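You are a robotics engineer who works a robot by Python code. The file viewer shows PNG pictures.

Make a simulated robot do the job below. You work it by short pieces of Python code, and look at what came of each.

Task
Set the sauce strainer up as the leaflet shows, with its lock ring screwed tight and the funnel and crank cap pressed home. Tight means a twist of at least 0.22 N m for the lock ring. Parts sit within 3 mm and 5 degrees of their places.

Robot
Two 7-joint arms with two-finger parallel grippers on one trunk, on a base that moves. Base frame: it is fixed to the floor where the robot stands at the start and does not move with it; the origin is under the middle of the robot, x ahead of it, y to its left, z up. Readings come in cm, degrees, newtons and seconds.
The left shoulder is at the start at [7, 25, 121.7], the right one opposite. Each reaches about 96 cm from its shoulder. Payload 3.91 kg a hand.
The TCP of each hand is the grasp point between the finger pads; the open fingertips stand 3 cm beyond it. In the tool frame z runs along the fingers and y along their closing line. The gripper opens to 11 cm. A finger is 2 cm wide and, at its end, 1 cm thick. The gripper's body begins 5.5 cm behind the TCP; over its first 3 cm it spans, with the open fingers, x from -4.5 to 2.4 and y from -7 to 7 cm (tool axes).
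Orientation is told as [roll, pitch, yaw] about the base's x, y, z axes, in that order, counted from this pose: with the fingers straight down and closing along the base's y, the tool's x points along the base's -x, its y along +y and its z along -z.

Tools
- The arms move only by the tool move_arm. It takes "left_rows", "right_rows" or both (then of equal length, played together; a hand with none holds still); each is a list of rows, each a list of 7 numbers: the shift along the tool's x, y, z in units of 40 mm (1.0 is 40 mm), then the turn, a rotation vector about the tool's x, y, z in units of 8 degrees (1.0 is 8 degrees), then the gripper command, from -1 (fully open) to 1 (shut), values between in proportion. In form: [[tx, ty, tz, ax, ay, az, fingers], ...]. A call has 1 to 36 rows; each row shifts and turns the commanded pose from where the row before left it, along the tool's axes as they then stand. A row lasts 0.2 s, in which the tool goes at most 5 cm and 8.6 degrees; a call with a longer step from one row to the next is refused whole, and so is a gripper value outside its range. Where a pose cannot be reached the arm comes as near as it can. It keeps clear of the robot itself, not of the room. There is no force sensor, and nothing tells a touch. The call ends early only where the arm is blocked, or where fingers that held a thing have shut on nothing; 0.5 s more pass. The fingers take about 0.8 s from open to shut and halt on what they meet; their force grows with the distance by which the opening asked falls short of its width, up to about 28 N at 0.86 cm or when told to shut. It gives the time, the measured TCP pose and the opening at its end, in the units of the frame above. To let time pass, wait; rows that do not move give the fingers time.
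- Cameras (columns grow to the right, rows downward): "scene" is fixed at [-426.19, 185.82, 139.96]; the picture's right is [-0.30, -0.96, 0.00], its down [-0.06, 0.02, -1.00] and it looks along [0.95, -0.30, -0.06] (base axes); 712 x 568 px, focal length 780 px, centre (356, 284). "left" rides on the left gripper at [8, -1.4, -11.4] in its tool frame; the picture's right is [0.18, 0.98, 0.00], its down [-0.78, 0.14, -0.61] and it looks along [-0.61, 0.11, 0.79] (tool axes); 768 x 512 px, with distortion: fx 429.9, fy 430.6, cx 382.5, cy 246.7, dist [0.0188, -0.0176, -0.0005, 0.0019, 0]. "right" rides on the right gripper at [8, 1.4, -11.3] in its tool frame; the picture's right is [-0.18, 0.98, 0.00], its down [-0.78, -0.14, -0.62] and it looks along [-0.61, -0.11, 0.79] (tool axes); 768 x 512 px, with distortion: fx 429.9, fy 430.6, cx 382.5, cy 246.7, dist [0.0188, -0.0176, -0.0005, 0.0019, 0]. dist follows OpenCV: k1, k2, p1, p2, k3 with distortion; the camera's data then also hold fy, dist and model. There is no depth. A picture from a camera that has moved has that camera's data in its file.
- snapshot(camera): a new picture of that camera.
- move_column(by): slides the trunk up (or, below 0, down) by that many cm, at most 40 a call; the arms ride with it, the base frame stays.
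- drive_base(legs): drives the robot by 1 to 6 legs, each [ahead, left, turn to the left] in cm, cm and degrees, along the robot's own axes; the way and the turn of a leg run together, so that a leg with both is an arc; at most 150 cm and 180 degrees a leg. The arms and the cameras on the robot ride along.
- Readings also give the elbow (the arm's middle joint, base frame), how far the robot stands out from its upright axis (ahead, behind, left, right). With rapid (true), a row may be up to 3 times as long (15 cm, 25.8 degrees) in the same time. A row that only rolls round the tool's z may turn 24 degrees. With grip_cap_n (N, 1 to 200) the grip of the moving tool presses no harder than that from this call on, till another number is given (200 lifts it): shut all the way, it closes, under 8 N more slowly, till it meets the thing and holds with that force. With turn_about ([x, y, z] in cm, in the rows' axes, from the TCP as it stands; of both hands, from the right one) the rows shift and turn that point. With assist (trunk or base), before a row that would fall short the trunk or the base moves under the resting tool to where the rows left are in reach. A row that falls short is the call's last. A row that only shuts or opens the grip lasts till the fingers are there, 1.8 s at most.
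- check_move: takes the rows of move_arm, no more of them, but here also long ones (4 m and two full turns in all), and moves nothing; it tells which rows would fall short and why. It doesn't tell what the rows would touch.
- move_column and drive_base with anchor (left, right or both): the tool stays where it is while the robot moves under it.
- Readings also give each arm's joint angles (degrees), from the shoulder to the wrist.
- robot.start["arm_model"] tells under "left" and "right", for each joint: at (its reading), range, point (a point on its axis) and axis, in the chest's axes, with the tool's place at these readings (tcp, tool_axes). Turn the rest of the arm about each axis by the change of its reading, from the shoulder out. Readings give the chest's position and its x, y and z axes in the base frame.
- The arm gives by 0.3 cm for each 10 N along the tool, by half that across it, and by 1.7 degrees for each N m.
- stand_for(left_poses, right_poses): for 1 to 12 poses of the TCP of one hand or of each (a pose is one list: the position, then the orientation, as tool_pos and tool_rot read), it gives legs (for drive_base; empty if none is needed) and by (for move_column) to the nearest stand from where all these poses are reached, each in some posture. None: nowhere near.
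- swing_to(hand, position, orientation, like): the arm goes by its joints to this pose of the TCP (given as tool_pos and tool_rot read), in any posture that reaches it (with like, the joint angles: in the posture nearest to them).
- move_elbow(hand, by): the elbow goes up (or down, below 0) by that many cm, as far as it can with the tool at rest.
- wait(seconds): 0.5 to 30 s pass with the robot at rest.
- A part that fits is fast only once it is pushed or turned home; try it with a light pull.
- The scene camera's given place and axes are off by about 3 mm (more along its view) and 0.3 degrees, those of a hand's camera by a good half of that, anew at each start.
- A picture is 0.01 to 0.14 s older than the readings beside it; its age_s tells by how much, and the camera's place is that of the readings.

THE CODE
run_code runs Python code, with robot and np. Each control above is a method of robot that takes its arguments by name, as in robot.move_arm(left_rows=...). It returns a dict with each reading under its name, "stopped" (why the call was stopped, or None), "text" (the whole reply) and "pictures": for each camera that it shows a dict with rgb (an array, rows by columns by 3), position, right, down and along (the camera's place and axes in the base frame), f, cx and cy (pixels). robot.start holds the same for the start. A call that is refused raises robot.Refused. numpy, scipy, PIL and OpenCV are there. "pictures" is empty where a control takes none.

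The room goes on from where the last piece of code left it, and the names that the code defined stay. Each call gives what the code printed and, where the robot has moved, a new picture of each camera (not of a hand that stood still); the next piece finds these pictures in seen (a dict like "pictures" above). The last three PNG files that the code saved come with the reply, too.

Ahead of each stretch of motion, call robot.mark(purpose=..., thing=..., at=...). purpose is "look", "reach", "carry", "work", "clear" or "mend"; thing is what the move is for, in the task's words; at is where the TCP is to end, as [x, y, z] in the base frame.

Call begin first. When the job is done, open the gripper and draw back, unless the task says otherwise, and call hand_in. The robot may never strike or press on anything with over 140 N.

Request:
begin()

```text
The code runs in /workdir/runs/start0.
time: 0.0
left_tool_pos: [41.43, 41.6, 126.89]
left_tool_rot: [-0.1, 0.0, 0.2]
left_opening: 10.99
left_joint angles: [-0.4, 119.5, 21.5, 114.6, 125.3, -94.4, 31.9]
left_elbow: [8.9, 59.47, 142.05]
right_tool_pos: [49.88, -4.88, 121.03]
right_tool_rot: [0.0, 0.0, 0.0]
right_opening: 11.01
right_joint angles: [113.0, 26.0, -89.3, 104.3, -67.3, 95.2, -100.6]
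right_elbow: [40.92, -40.95, 136.17]
trunk travel left (down, up): [-65.2, 28.8]
robot x, y, heading: [-0.1, -0.12, 0.0]
stands out: [54.4, 29.0, 68.3, 47.0]
chest position: [0.31, 0.19, 121.64]
chest axes: [[1.0, 0.0, -0.0031], [0.0, 1.0, -0.0012], [0.0031, 0.0012, 1.0]]
at 0 s; pictures: scene, right, left
```

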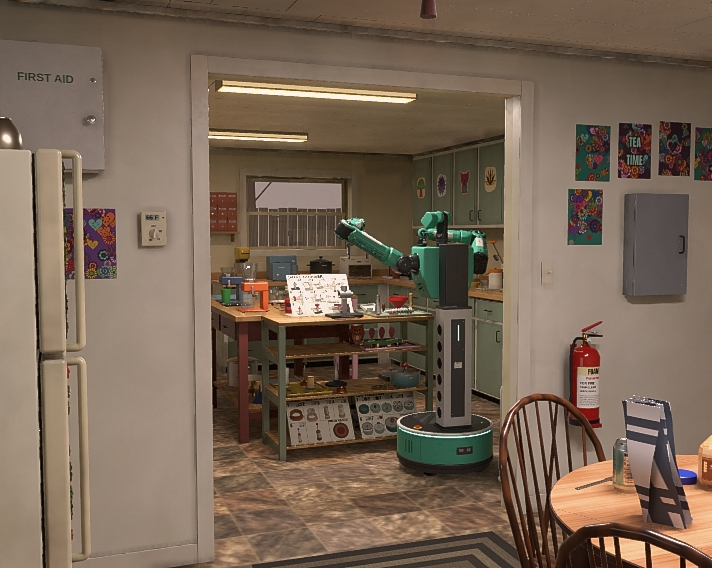

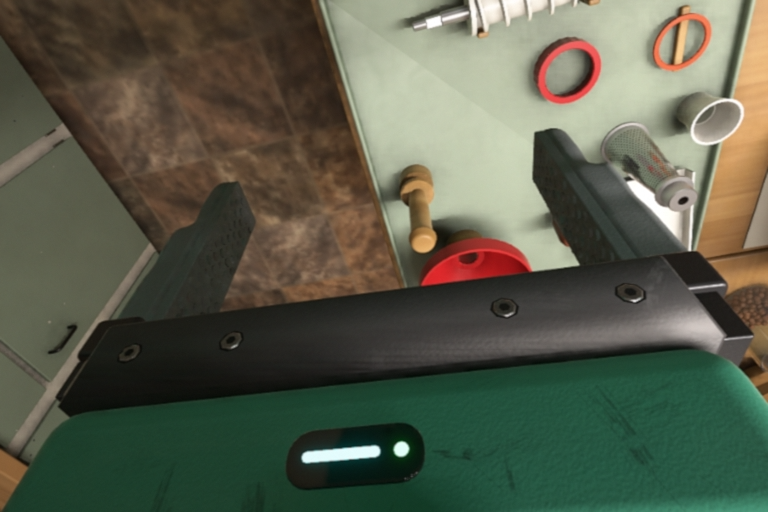

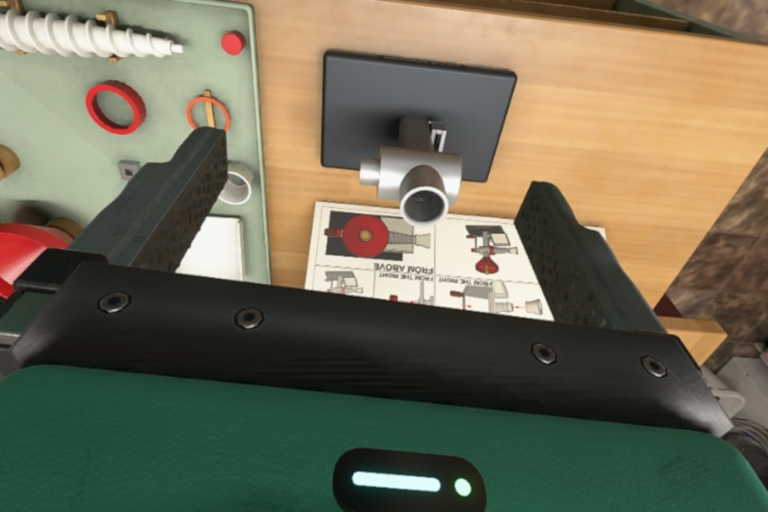

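```python
from PIL import Image
import json
S=robot.start
print(S.keys())
for k,p in S['pictures'].items():
    print(k,{a:b for a,b in p.items() if a!='rgb'})
print(S['arm_model'])
im=Image.fromarray(S['pictures']['scene']['rgb']).crop((260,250,440,340)).resize((1440,720),Image.LANCZOS); im.save('a.png')
Image.fromarray(S['pictures']['left']['rgb']).rotate(180).resize((1536,1024),Image.LANCZOS).save('b.png')
Image.fromarray(S['pictures']['right']['rgb']).rotate(180).resize((1536,1024),Image.LANCZOS).save('c.png')
```

```text
dict_keys(['stopped', 'text', 'time', 'left_tool_pos', 'left_tool_rot', 'left_opening', 'left_joint angles', 'left_elbow', 'right_tool_pos', 'right_tool_rot', 'right_opening', 'right_joint angles', 'right_elbow', 'trunk travel left (down, up)', 'robot x, y, heading', 'stands out', 'chest position', 'chest axes', 'pictures', 'arm_model'])
scene {'position': array([-426.19,  185.82,  139.96]), 'right': array([-0.2963, -0.9551,  0.    ]), 'down': array([-0.0569,  0.0177, -0.9982]), 'along': array([ 0.9534, -0.2957, -0.0596]), 'f': 780.3, 'cx': 356.0, 'cy': 284.0, 'age_s': 0.085}
right {'position': array([ 41.88,  -3.36, 132.37]), 'right': array([ 0.1775,  0.9841, -0.0017]), 'down': array([ 0.7764, -0.1391,  0.6148]), 'along': array([ 0.6048, -0.1104, -0.7887]), 'f': 429.9, 'cx': 382.5, 'cy': 246.7, 'fy': 430.6, 'dist': array([ 0.0188, -0.0176, -0.0005,  0.0019,  0.    ]), 'model': 'radial', 'age_s': 0.066}
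left {'position': array([ 33.69,  40.19, 138.29]), 'right': array([-1.78e-01,  9.84e-01, -8.00e-04]), 'down': array([0.7763, 0.1409, 0.6144]), 'along': array([ 0.6048,  0.1087, -0.7889]), 'f': 429.9, 'cx': 382.5, 'cy': 246.7, 'fy': 430.6, 'dist': array([ 0.0188, -0.0176, -0.0005,  0.0019,  0.    ]), 'model': 'radial', 'age_s': 0.077}
{'left': {'at': [-0.39, 119.48, 21.45, 114.58, 125.3, -94.42, 31.89], 'range': [[-66.0, 170.0], [-23.0, 147.0], [-147.0, 147.0], [2.0, 144.0], [-164.0, 164.0], [-115.0, 115.0], [-172.0, 172.0]], 'point': [[6.62, 17.3, 0.07], [6.62, 24.86, 0.08], [6.65, 35.3, 6.0], [8.56, 59.29, 20.44], [19.37, 54.5, 22.55], [40.67, 41.27, 24.59], [40.7, 41.28, 19.09]], 'axis': [[0.0, -1.0, -0.0012], [1.0, 0.0, -0.0038], [-0.0019, -0.87, -0.4931], [0.3626, 0.459, -0.8111], [-0.8467, 0.5259, -0.081], [-0.5274, -0.8496, -0.0041], [-0.0055, -0.0014, 1.0]], 'slides': [False, False, False, False, False, False, False], 'tcp': [40.77, 41.29, 5.59], 'tool_axes': [[-1.0, -0.001, -0.0055], [-0.001, 1.0, 0.0014], [0.0055, 0.0014, -1.0]]}, 'right': {'at': [113.02, 26.04, -89.26, 104.26, -67.32, 95.21, -100.59], 'range': [[-66.0, 170.0], [-23.0, 147.0], [-147.0, 147.0], [2.0, 144.0], [-164.0, 164.0], [-115.0, 115.0], [-172.0, 172.0]], 'point': [[6.63, -17.58, 0.03], [6.63, -25.14, 0.02], [16.54, -30.42, 4.26], [40.46, -40.92, 14.53], [44.42, -29.74, 16.41], [49.01, -5.12, 18.75], [49.04, -5.11, 13.25]], 'axis': [[0.0, -1.0, -0.0012], [0.3939, 0.0011, -0.9192], [0.8259, -0.4394, 0.3534], [-0.3991, -0.0127, 0.9168], [0.1827, 0.9788, 0.0931], [-0.9829, 0.1839, -0.0047], [0.0051, 0.0014, -1.0]], 'slides': [False, False, False, False, False, False, False], 'tcp': [49.11, -5.09, -0.25], 'tool_axes': [[-1.0, 0.0001, -0.0051], [0.0001, 1.0, 0.0014], [0.0051, 0.0014, -1.0]]}}
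at 0 s; pictures: a.png, b.png, c.png
```

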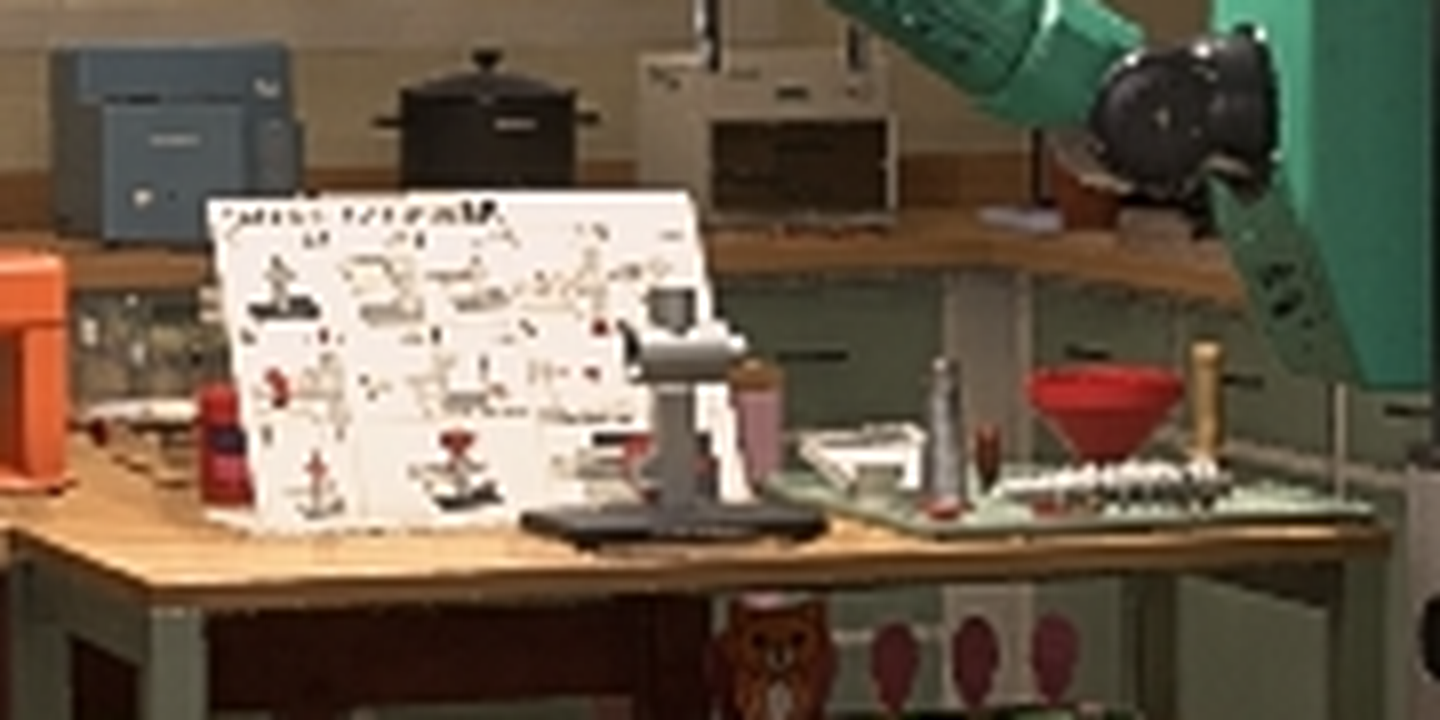

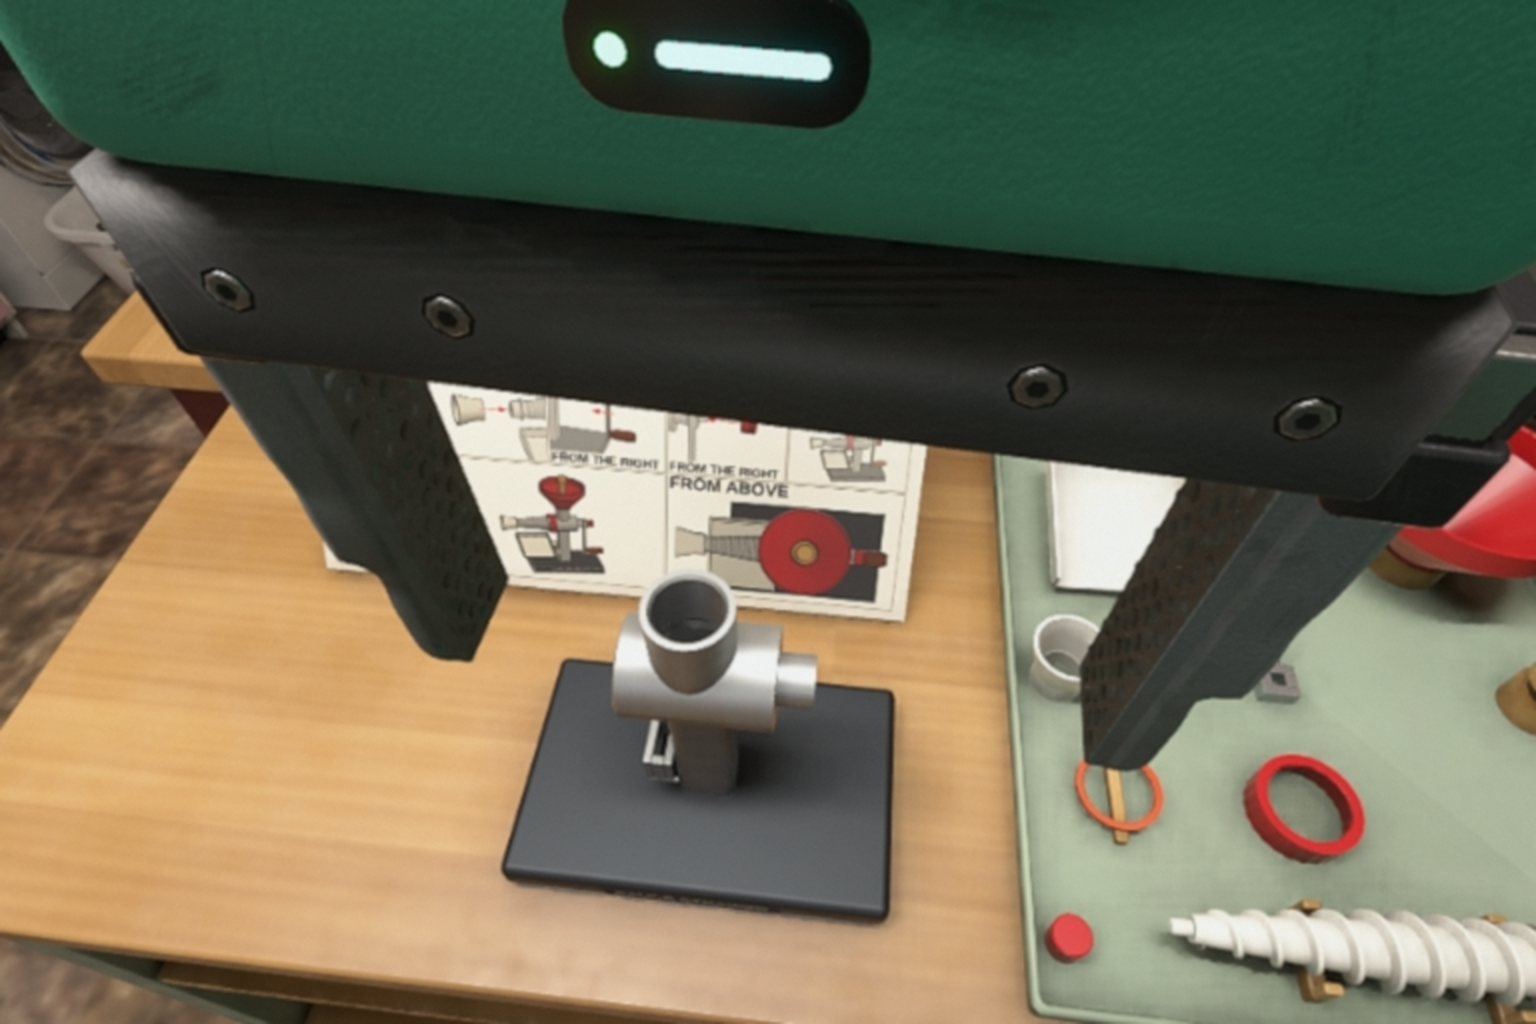

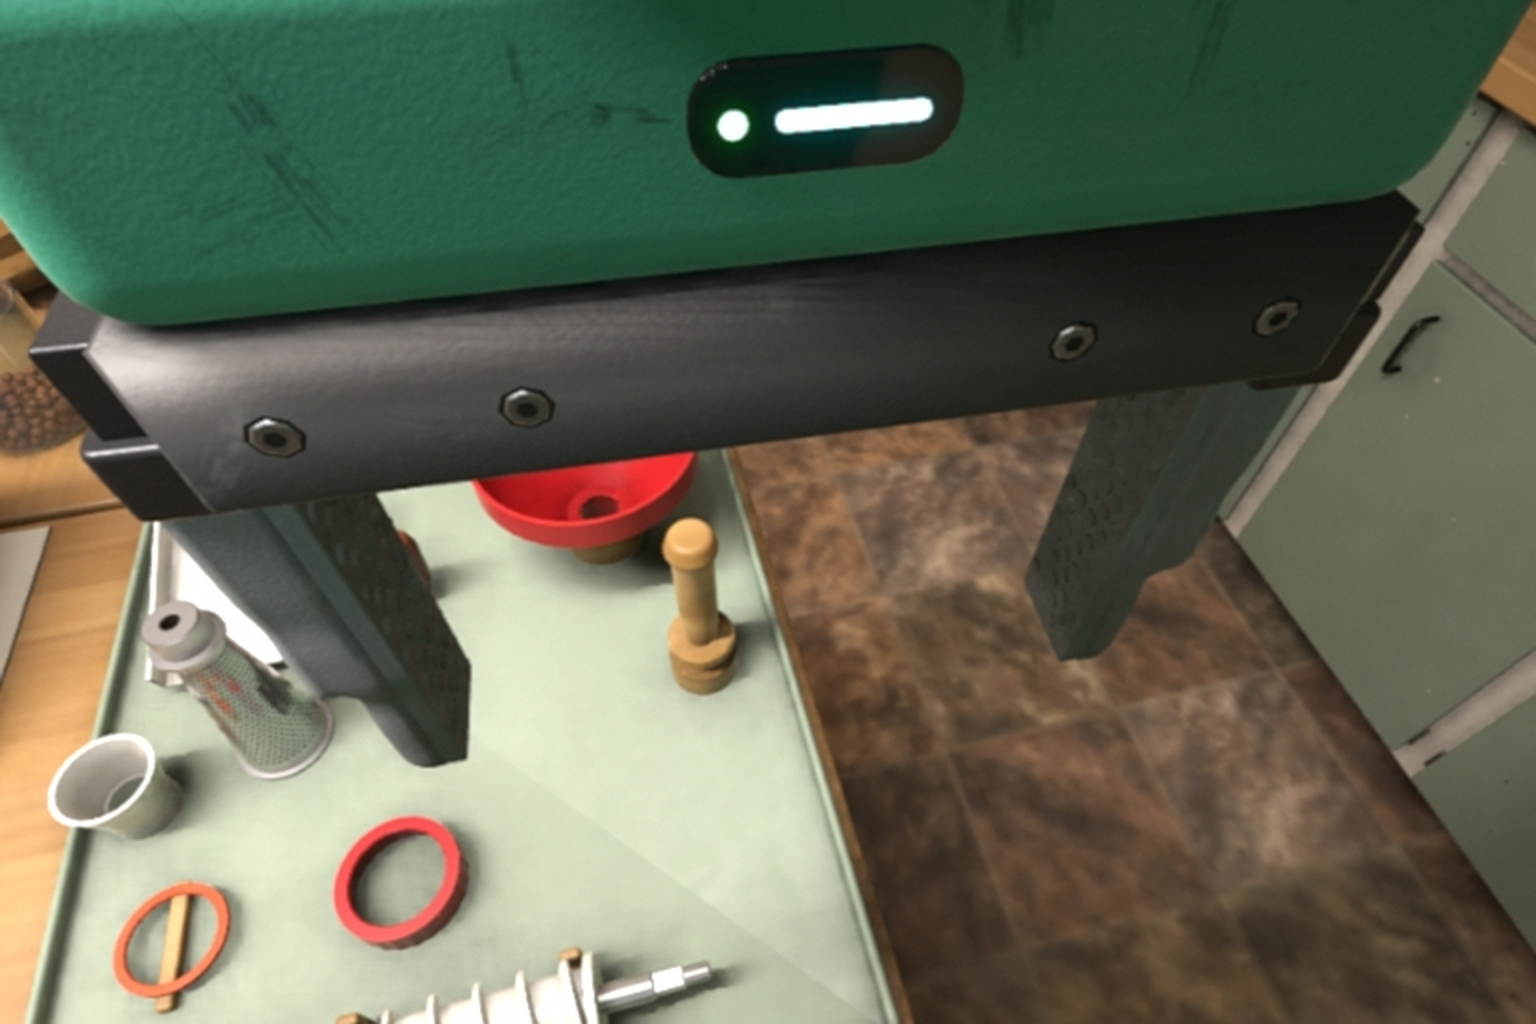

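```python
import cv2
from scipy.spatial.transform import Rotation as Rot, Slerp
from PIL import ImageDraw
np.set_printoptions(precision=2,suppress=True,linewidth=160)
R0=np.diag([-1.,1,-1])
def rpy2R(r): return Rot.from_euler('xyz',r,degrees=True).as_matrix()@R0
def R2rpy(R): return Rot.from_matrix(R@R0).as_euler('xyz',degrees=True)
def KD(p):
    K=np.array([[p['f'],0,p['cx']],[0,p.get('fy',p['f']),p['cy']],[0,0,1.]])
    return K,np.array(p.get('dist',np.zeros(5)),float)
def CR(p): return np.stack([p['right'],p['down'],p['along']],1)
def ray(p,uv):
    K,D=KD(p); n=cv2.undistortPoints(np.array([[uv]],float),K,D)[0,0]
    d=CR(p)@np.array([n[0],n[1],1]); return np.array(p['position'],float),d/np.linalg.norm(d)
def proj(p,X):
    K,D=KD(p); X=np.atleast_2d(np.array(X,float)); Xc=(X-p['position'])@CR(p)
    return cv2.projectPoints(Xc,np.zeros(3),np.zeros(3),K,D)[0][:,0]
def onplane(p,uv,z,ax=2):
    o,d=ray(p,uv); return o+d*(z-o[ax])/d[ax]
def tri(*obs):
    A=np.zeros((3,3));b=np.zeros(3);rs=[]
    for p,uv in obs:
        o,d=ray(p,uv);M=np.eye(3)-np.outer(d,d);A+=M;b+=M@o;rs.append((o,M))
    X=np.linalg.solve(A,b); return X,[round(float(np.linalg.norm(M@(X-o))),2) for o,M in rs]
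L0=S['pictures']['left'];Rr0=S['pictures']['right'];SC0=S['pictures']['scene']
def f2(u,v): return (767.5-(u+.5)/2, 511.5-(v+.5)/2)
print('ring',tri((L0,f2(1309,802)),(Rr0,f2(397,879))))
print('gasket',tri((L0,f2(1120,793)),(Rr0,f2(171,939))))
print('stick end',tri((L0,f2(1122,839)),(Rr0,f2(165,1006))))
def s2(u,v): return (260+(u+.5)/8-.5,250+(v+.5)/8-.5)
print('neck',tri((L0,f2(688,610)),(SC0,s2(672,290))))
print('leaflet br',tri((L0,f2(905,620)),(SC0,s2(757,510))))
print('base corner',tri((L0,f2(505,872)),(SC0,s2(578,522))))
print('pusher top',tri((Rr0,f2(690,540)),(SC0,s2(1207,343))))
print('screen top',tri((Rr0,f2(170,622)),(SC0,s2(945,358))))
```

```text
ring (array([57.48, 12.23, 88.55]), [0.06, 0.06])
gasket (array([56.66, 22.82, 87.67]), [0.14, 0.14])
stick end (array([53.94, 22.73, 87.19]), [0.03, 0.03])
neck (array([ 51.22,  46.37, 109.22]), [0.31, 0.31])
leaflet br (array([64.46, 35.86, 90.06]), [0.93, 0.93])
base corner (array([44.61, 55.95, 91.52]), [0.25, 0.25])
pusher top (array([ 64.19,  -4.33, 103.03]), [0.36, 0.36])
screen top (array([ 65.21,  17.96, 101.81]), [0.39, 0.39])
at 0 s; pictures: none, as the robot has not moved
```

```python
ST={'last':S}
CMD={h:[np.array(S[h+'_tool_pos'],float),rpy2R(S[h+'_tool_rot']),-1.0] for h in('left','right')}
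PICS={}
def g_of(w): return float(np.clip(1-2*w/11.0,-1,1))
def meas(h): r=ST['last']; return np.array(r[h+'_tool_pos'],float),rpy2R(r[h+'_tool_rot'])
def dense(start,wps,v=4.0,w=7.5):
    # wps: (pos,R,grip[,v]) -> list of poses, one per row
    p,R,g=start; out=[]
    for wp in wps:
        p1=p if wp[0] is None else np.array(wp[0],float); R1=R if wp[1] is None else wp[1]; g1=g if wp[2] is None else wp[2]
        vv=wp[3] if len(wp)>3 else v
        rv=Rot.from_matrix(R.T@R1).as_rotvec()
        n=max(1,int(np.ceil(np.linalg.norm(p1-p)/vv-1e-6)),int(np.ceil(np.degrees(np.linalg.norm(rv))/w-1e-6)))
        for i in range(1,n+1):
            s=i/n; out.append((p+(p1-p)*s,R@Rot.from_rotvec(rv*s).as_matrix(),g+(g1-g)*s))
        p,R,g=p1,R1,g1
    return out
def torows(start,poses):
    p,R,_=start; rows=[]
    for p1,R1,g in poses:
        rows.append([float(x) for x in list(R.T@(p1-p)/4)+list(np.degrees(Rot.from_matrix(R.T@R1).as_rotvec())/8)+[np.clip(g,-1,1)]]); p,R=p1,R1
    return rows
def report(r,hs=('left','right')):
    print('t',r['time'],'stopped',r['stopped'])
    for h in hs:
        p,R=meas(h); print(h,p,np.array(r[h+'_tool_rot']),'open',r[h+'_opening'],'err',p-CMD[h][0],np.degrees(Rot.from_matrix(R@CMD[h][1].T).as_rotvec()),'q',r[h+'_joint angles'])
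def play(left=None,right=None,quiet=False,**kw):
    P={h:x for h,x in(('left',left),('right',right)) if x}
    n=max(len(x) for x in P.values())
    for h in P: P[h]=P[h]+[P[h][-1]]*(n-len(P[h]))
    for i in range(0,n,36):
        a={h+'_rows':torows(CMD[h],P[h][i:i+36]) for h in P}
        r=robot.move_arm(**a,**kw); ST['last']=r
        for h in P: CMD[h]=list(P[h][i:i+36][-1])
        if r['stopped']: print(r['text']); break
    if not quiet: report(r,P.keys())
    return r
def go(h,wps,v=4.0,w=7.5,**kw): return play(**{h:dense(CMD[h],wps,v,w)},**kw)
def chk(h,wps,start=None):
    st=CMD[h]; poses=[];p,R,g=st
    for wp in wps:
        p=p if wp[0] is None else np.array(wp[0],float); R=R if wp[1] is None else wp[1]; poses.append((p,R,g))
    r=robot.check_move(**{h+'_rows':torows(st,poses)}); print(r['text']); return r
def snap(c,name=None):
    r=robot.snapshot(camera=c); p=r['pictures'][c]
    if name: PICS[name]=p
    return p
def show(p,fn,box=None,s=2,rot=False,pts=None,grid=0):
    im=Image.fromarray(p['rgb']); 
    if box is None: box=(0,0)+im.size
    im=im.crop(box); im=im.resize((int(im.width*s),int(im.height*s)),Image.BICUBIC); d=ImageDraw.Draw(im)
    T=lambda u,v:((u-box[0]+.5)*s,(v-box[1]+.5)*s)
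    if pts is not None:
        for u,v in pts:
            x,y=T(u,v); d.ellipse((x-1.2,y-1.2,x+1.2,y+1.2),fill=(0,80,255))
    if grid:
        for u in range(-(-box[0]//grid)*grid,box[2],grid):
            x,_=T(u,0); d.text((x+2,2),str(u),fill=(255,0,255))
            for v in range(-(-box[1]//grid)*grid,box[3],grid):
                _,y=T(0,v); d.line((x-3,y,x+3,y),fill=(255,0,255)); d.line((x,y-3,x,y+3),fill=(255,0,255))
        for v in range(-(-box[1]//grid)*grid,box[3],grid): d.text((2,T(0,v)[1]+2),str(v),fill=(255,0,255))
    if rot: im=im.rotate(180)
    im.save(fn)
def campose(h,p,R):
    c=S['pictures'][h]; p0=np.array(S[h+'_tool_pos']); Ra=rpy2R(S[h+'_tool_rot'])
    q=dict(c); q['position']=p+R@Ra.T@(c['position']-p0)
    for k in('right','down','along'): q[k]=R@Ra.T@c[k]
    return q
br=onplane(L0,f2(905,620),86.5); print(br)
bl=onplane(SC0,s2(255,535),br[0],0); print(bl)
tl=onplane(SC0,s2(208,200),bl[1],1); tr=onplane(SC0,s2(690,190),br[1],1); print(tl,tr)
for pos,rp in [((54,53,118),(0,-26,-8)),((52,54,119),(0,-26,-8)),((52,54,119),(0,-30,-10))]:
    c=campose('left',np.array(pos,float),rpy2R(rp)); print(c['position'],proj(c,[br,bl,tl,tr]).round(0).tolist())
```

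```text
[67.12 36.47 86.5 ]
[67.12 76.63 88.84]
[ 84.55  76.63 115.21] [ 78.56  36.47 115.76]
[ 41.96  53.27 124.85] [[228.0, -18.0], [673.0, 28.0], [622.0, 371.0], [188.0, 326.0]]
[ 39.96  54.27 125.85] [[226.0, -5.0], [647.0, 39.0], [600.0, 364.0], [189.0, 321.0]]
[ 39.54  54.77 125.  ] [[233.0, -29.0], [673.0, 6.0], [614.0, 343.0], [206.0, 302.0]]
at 0 s; pictures: none, as the robot has not moved
```

```python
pB,RB=np.array([56,56,119.]),rpy2R((0,-42,-6))
c=campose('left',pB,RB); print(c['position'],proj(c,[br,bl,tl,tr]).round(0).tolist())
pA,RA=np.array([51,52,122.]),rpy2R((0,-24,-3))
c=campose('left',pA,RA); print(c['position'],proj(c,[br,bl,tl,tr]).round(0).tolist())
r=chk('left',[(pA,RA,None),(pB,RB,None)])
print(r.keys())
```

```text
[ 42.54  56.   122.29] [[162.0, -212.0], [719.0, -119.0], [587.0, 278.0], [151.0, 220.0]]
[ 39.23  51.21 129.26] [[239.0, -12.0], [622.0, 59.0], [574.0, 352.0], [190.0, 299.0]]
every row is in reach
dict_keys(['stopped', 'text', 'every row is in reach', 'pictures'])
at 0 s; pictures: scene
```

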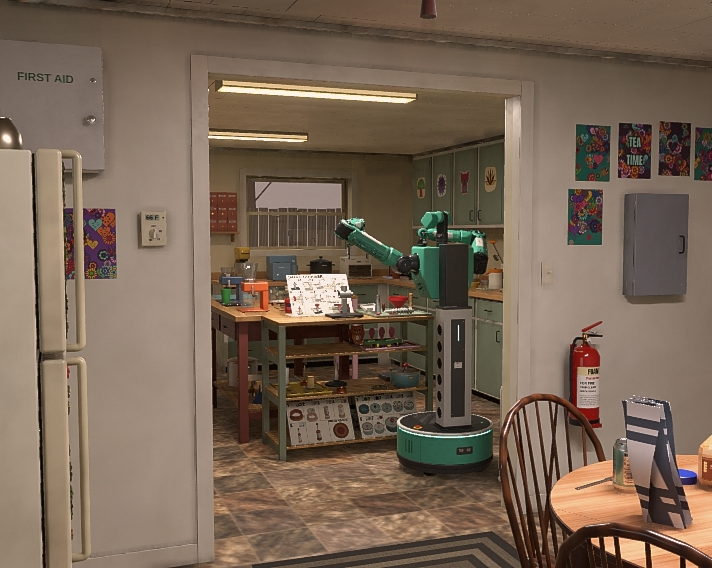

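```python
pA,RA=np.array([52,54,121.]),rpy2R((0,-26,-4))
robot.mark(purpose='look',thing='leaflet',at=pA.tolist())
go('left',[(pA,RA,None)])
p=snap('left','L1'); show(p,'a.png',(150,0,660,340),3,rot=True)
```

```text
t 2.2 stopped None
left [ 51.91  53.98 121.11] [  0.  -25.9  -4.1] open 10.99 err [-0.09 -0.02  0.11] [ 0.01  0.1  -0.1 ] q [2.3, 100.7, 14.6, 106.1, 98.6, -77.7, 14.9]
at 2 s; pictures: scene, left, a.png
```

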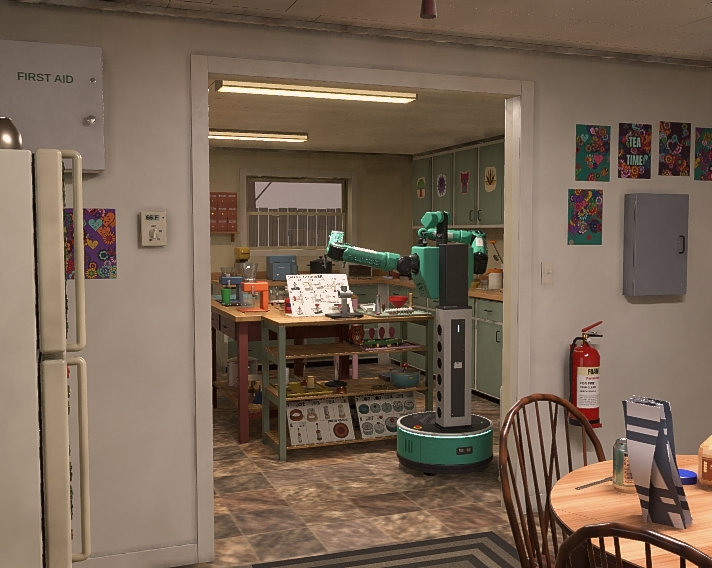

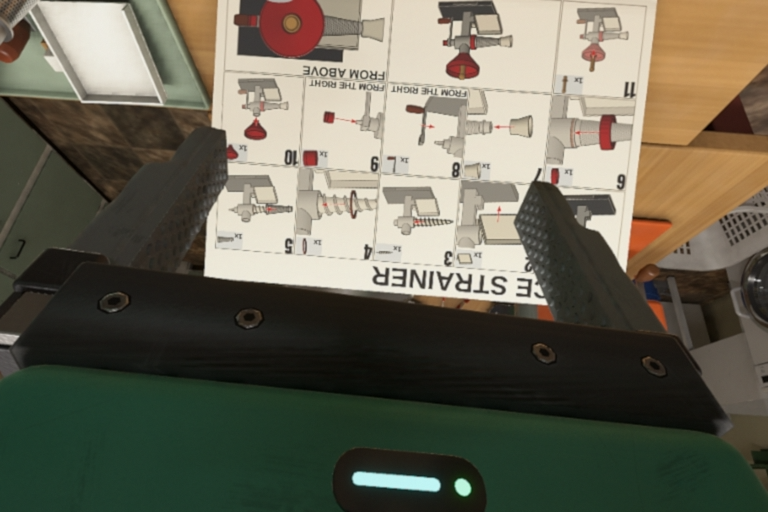

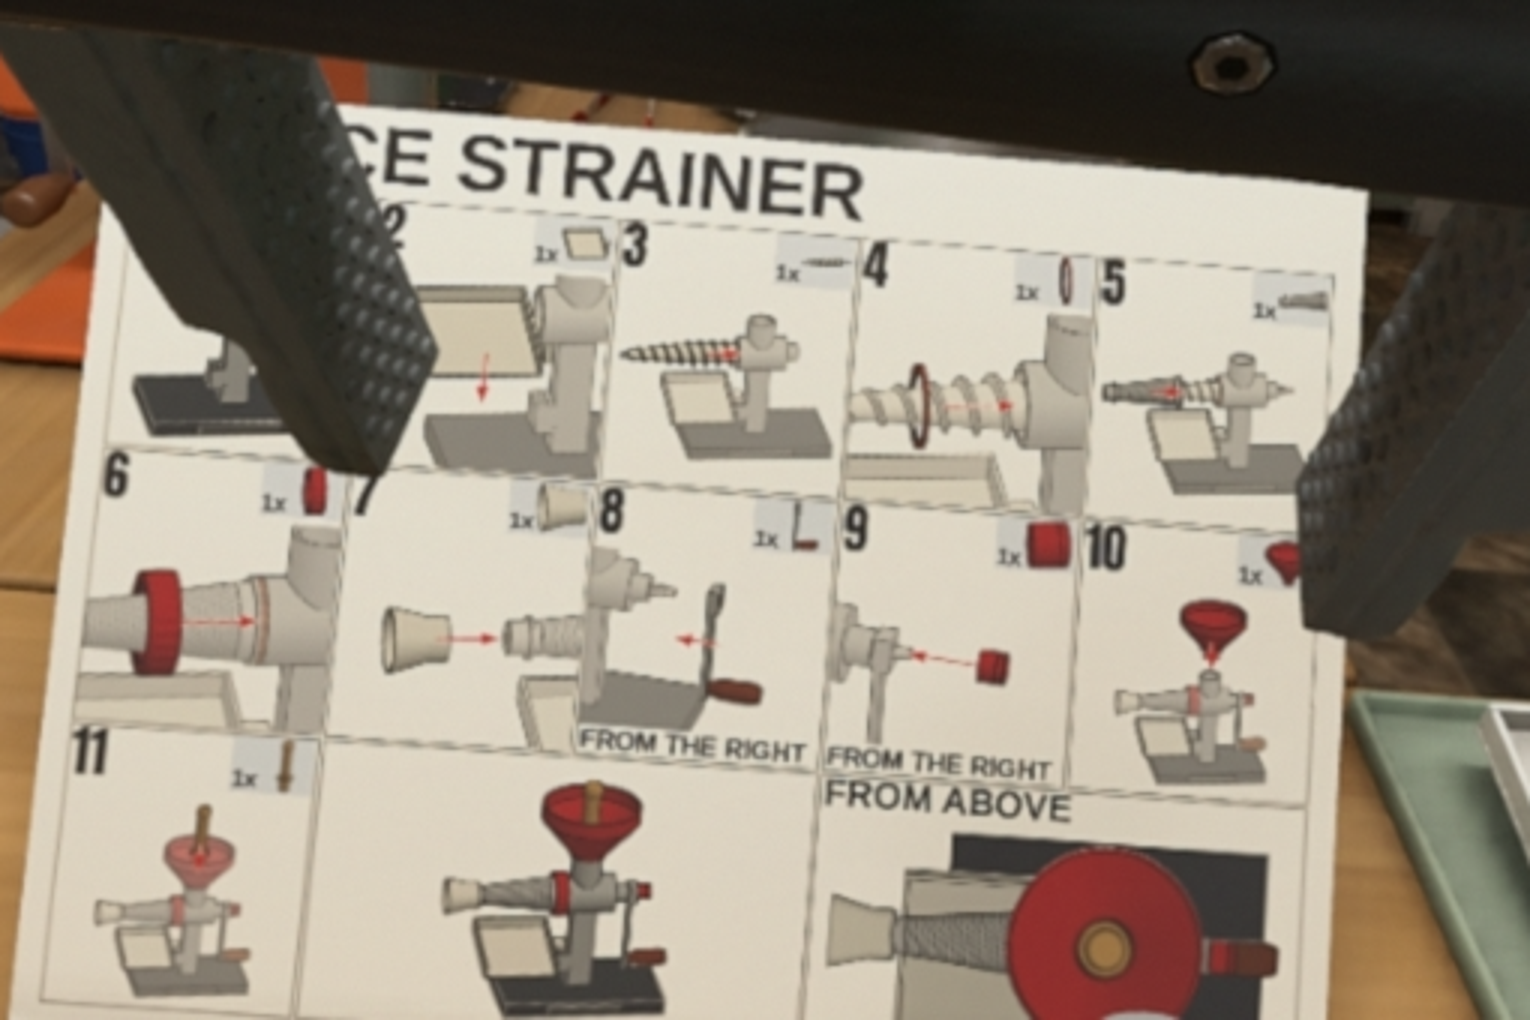

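```python
def snapavg(c,name,n=6):
    ps=[robot.snapshot(camera=c)['pictures'][c] for _ in range(n)]
    p=dict(ps[-1]); p['rgb']=np.mean([q['rgb'].astype(float) for q in ps],0).round().astype(np.uint8); PICS[name]=p; return p
p=snapavg('left','L1')
def sharp(p,a=1.2,s=1.2):
    q=dict(p); f=p['rgb'].astype(np.float32); q['rgb']=np.clip(f+a*(f-cv2.GaussianBlur(f,(0,0),s)),0,255).astype(np.uint8); return q
q=sharp(p)
show(q,'a.png',(370,170,540,280),9,rot=True)
show(q,'b.png',(210,160,385,265),9,rot=True)
show(q,'c.png',(370,0,650,195),5.5,rot=True)
```

```text
at 2 s; pictures: a.png, b.png, c.png
```

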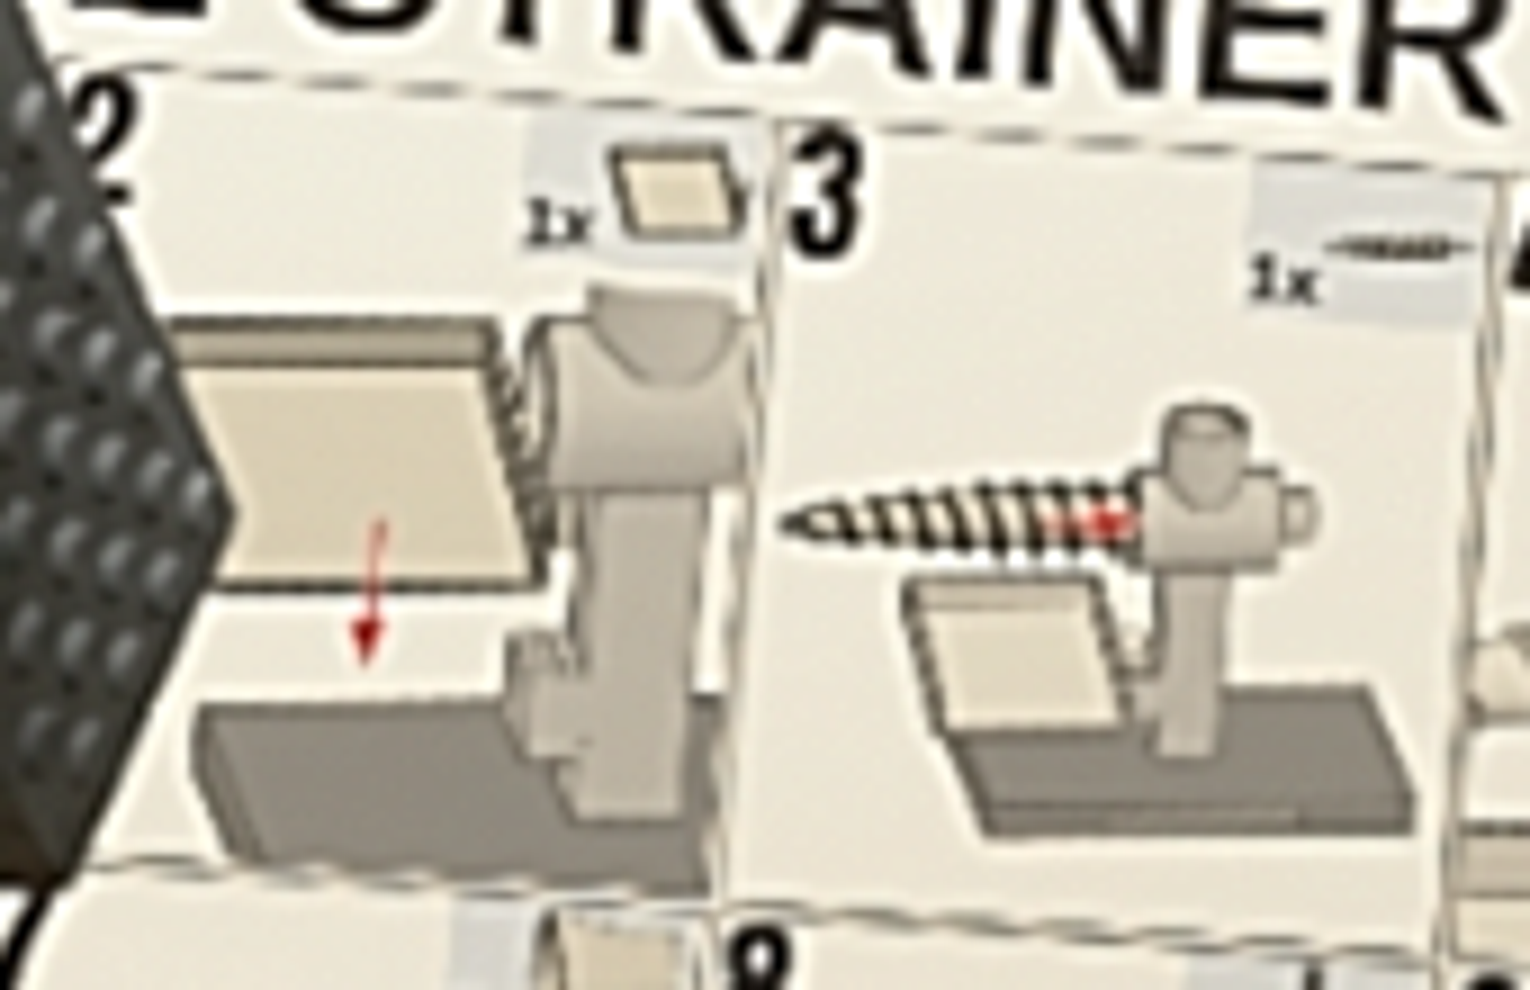

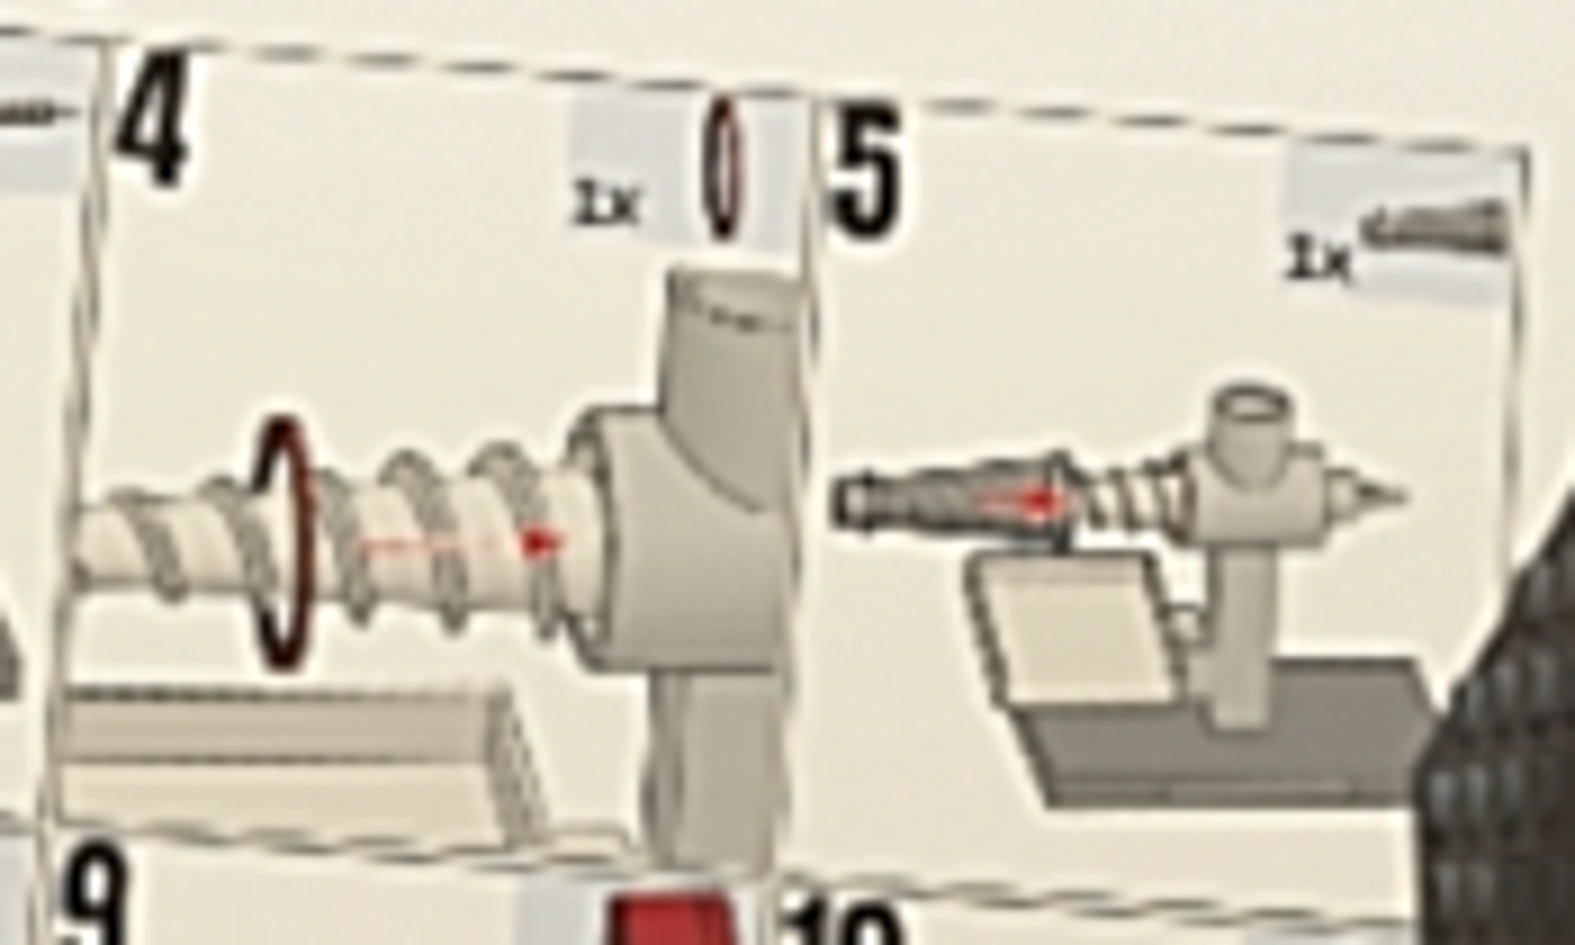

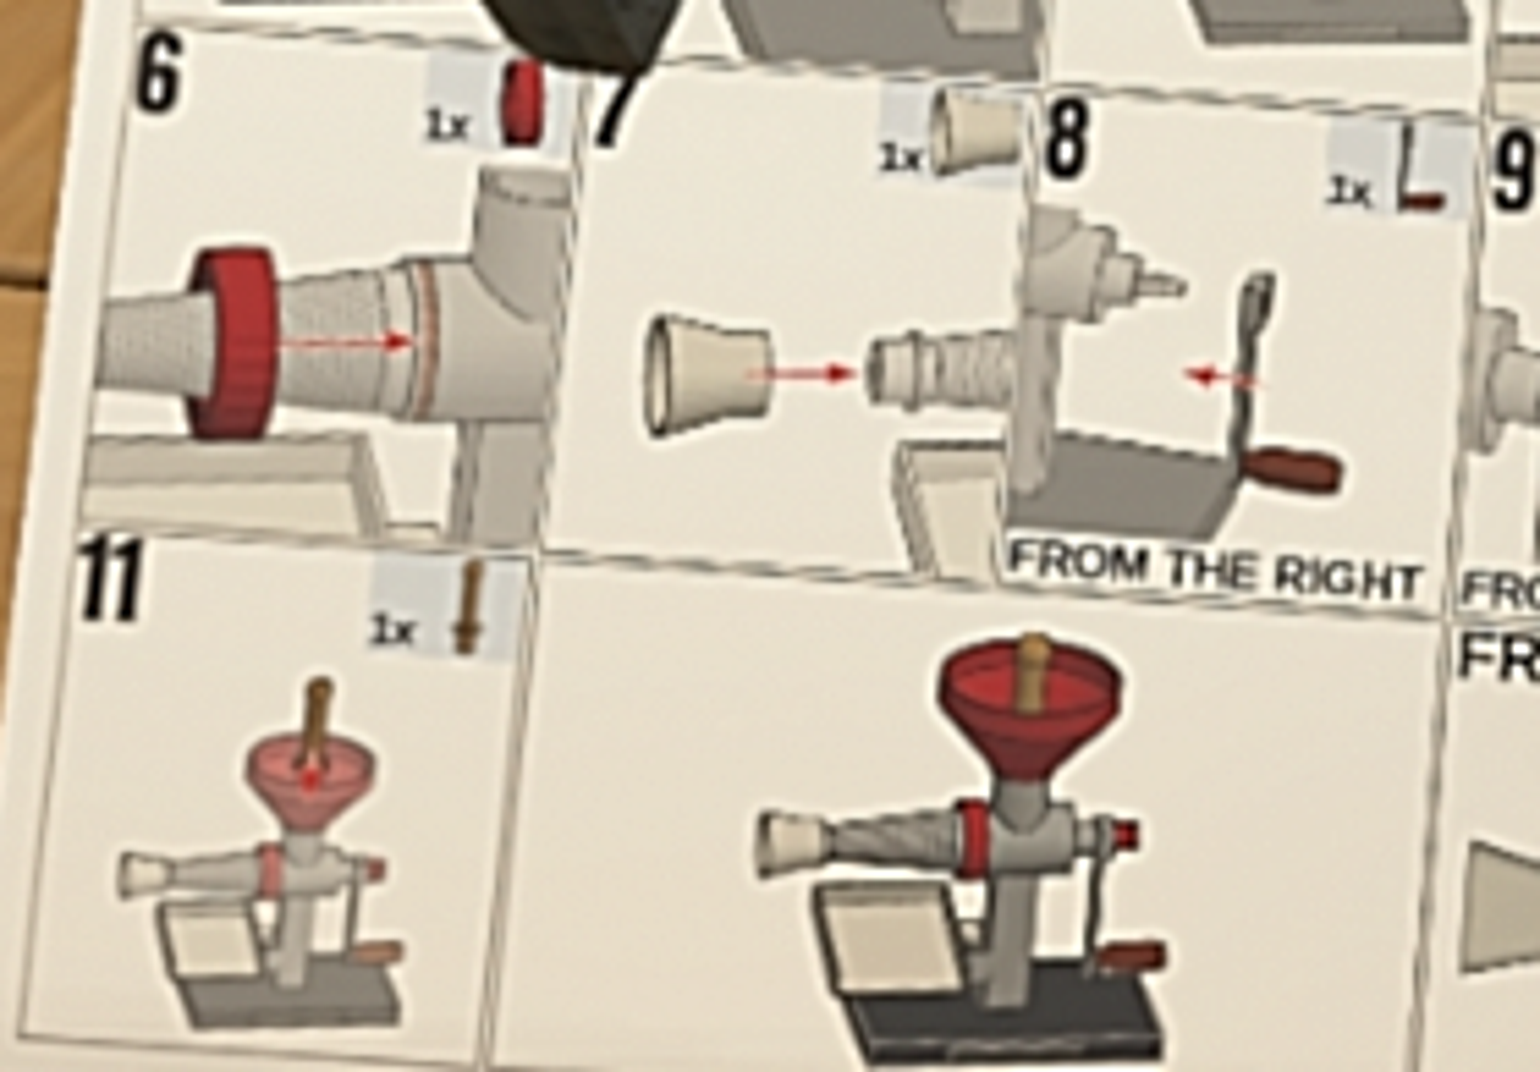

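```python
show(sharp(PICS['L1'],0.6),'a.png',(0,0,220,130),7,rot=True)
show(sharp(L0,0.6),'b.png',(340,90,490,240),8,rot=True)
show(sharp(L0,0.6),'c.png',(300,195,540,320),6,rot=True)
```

```text
at 2 s; pictures: a.png, b.png, c.png
```

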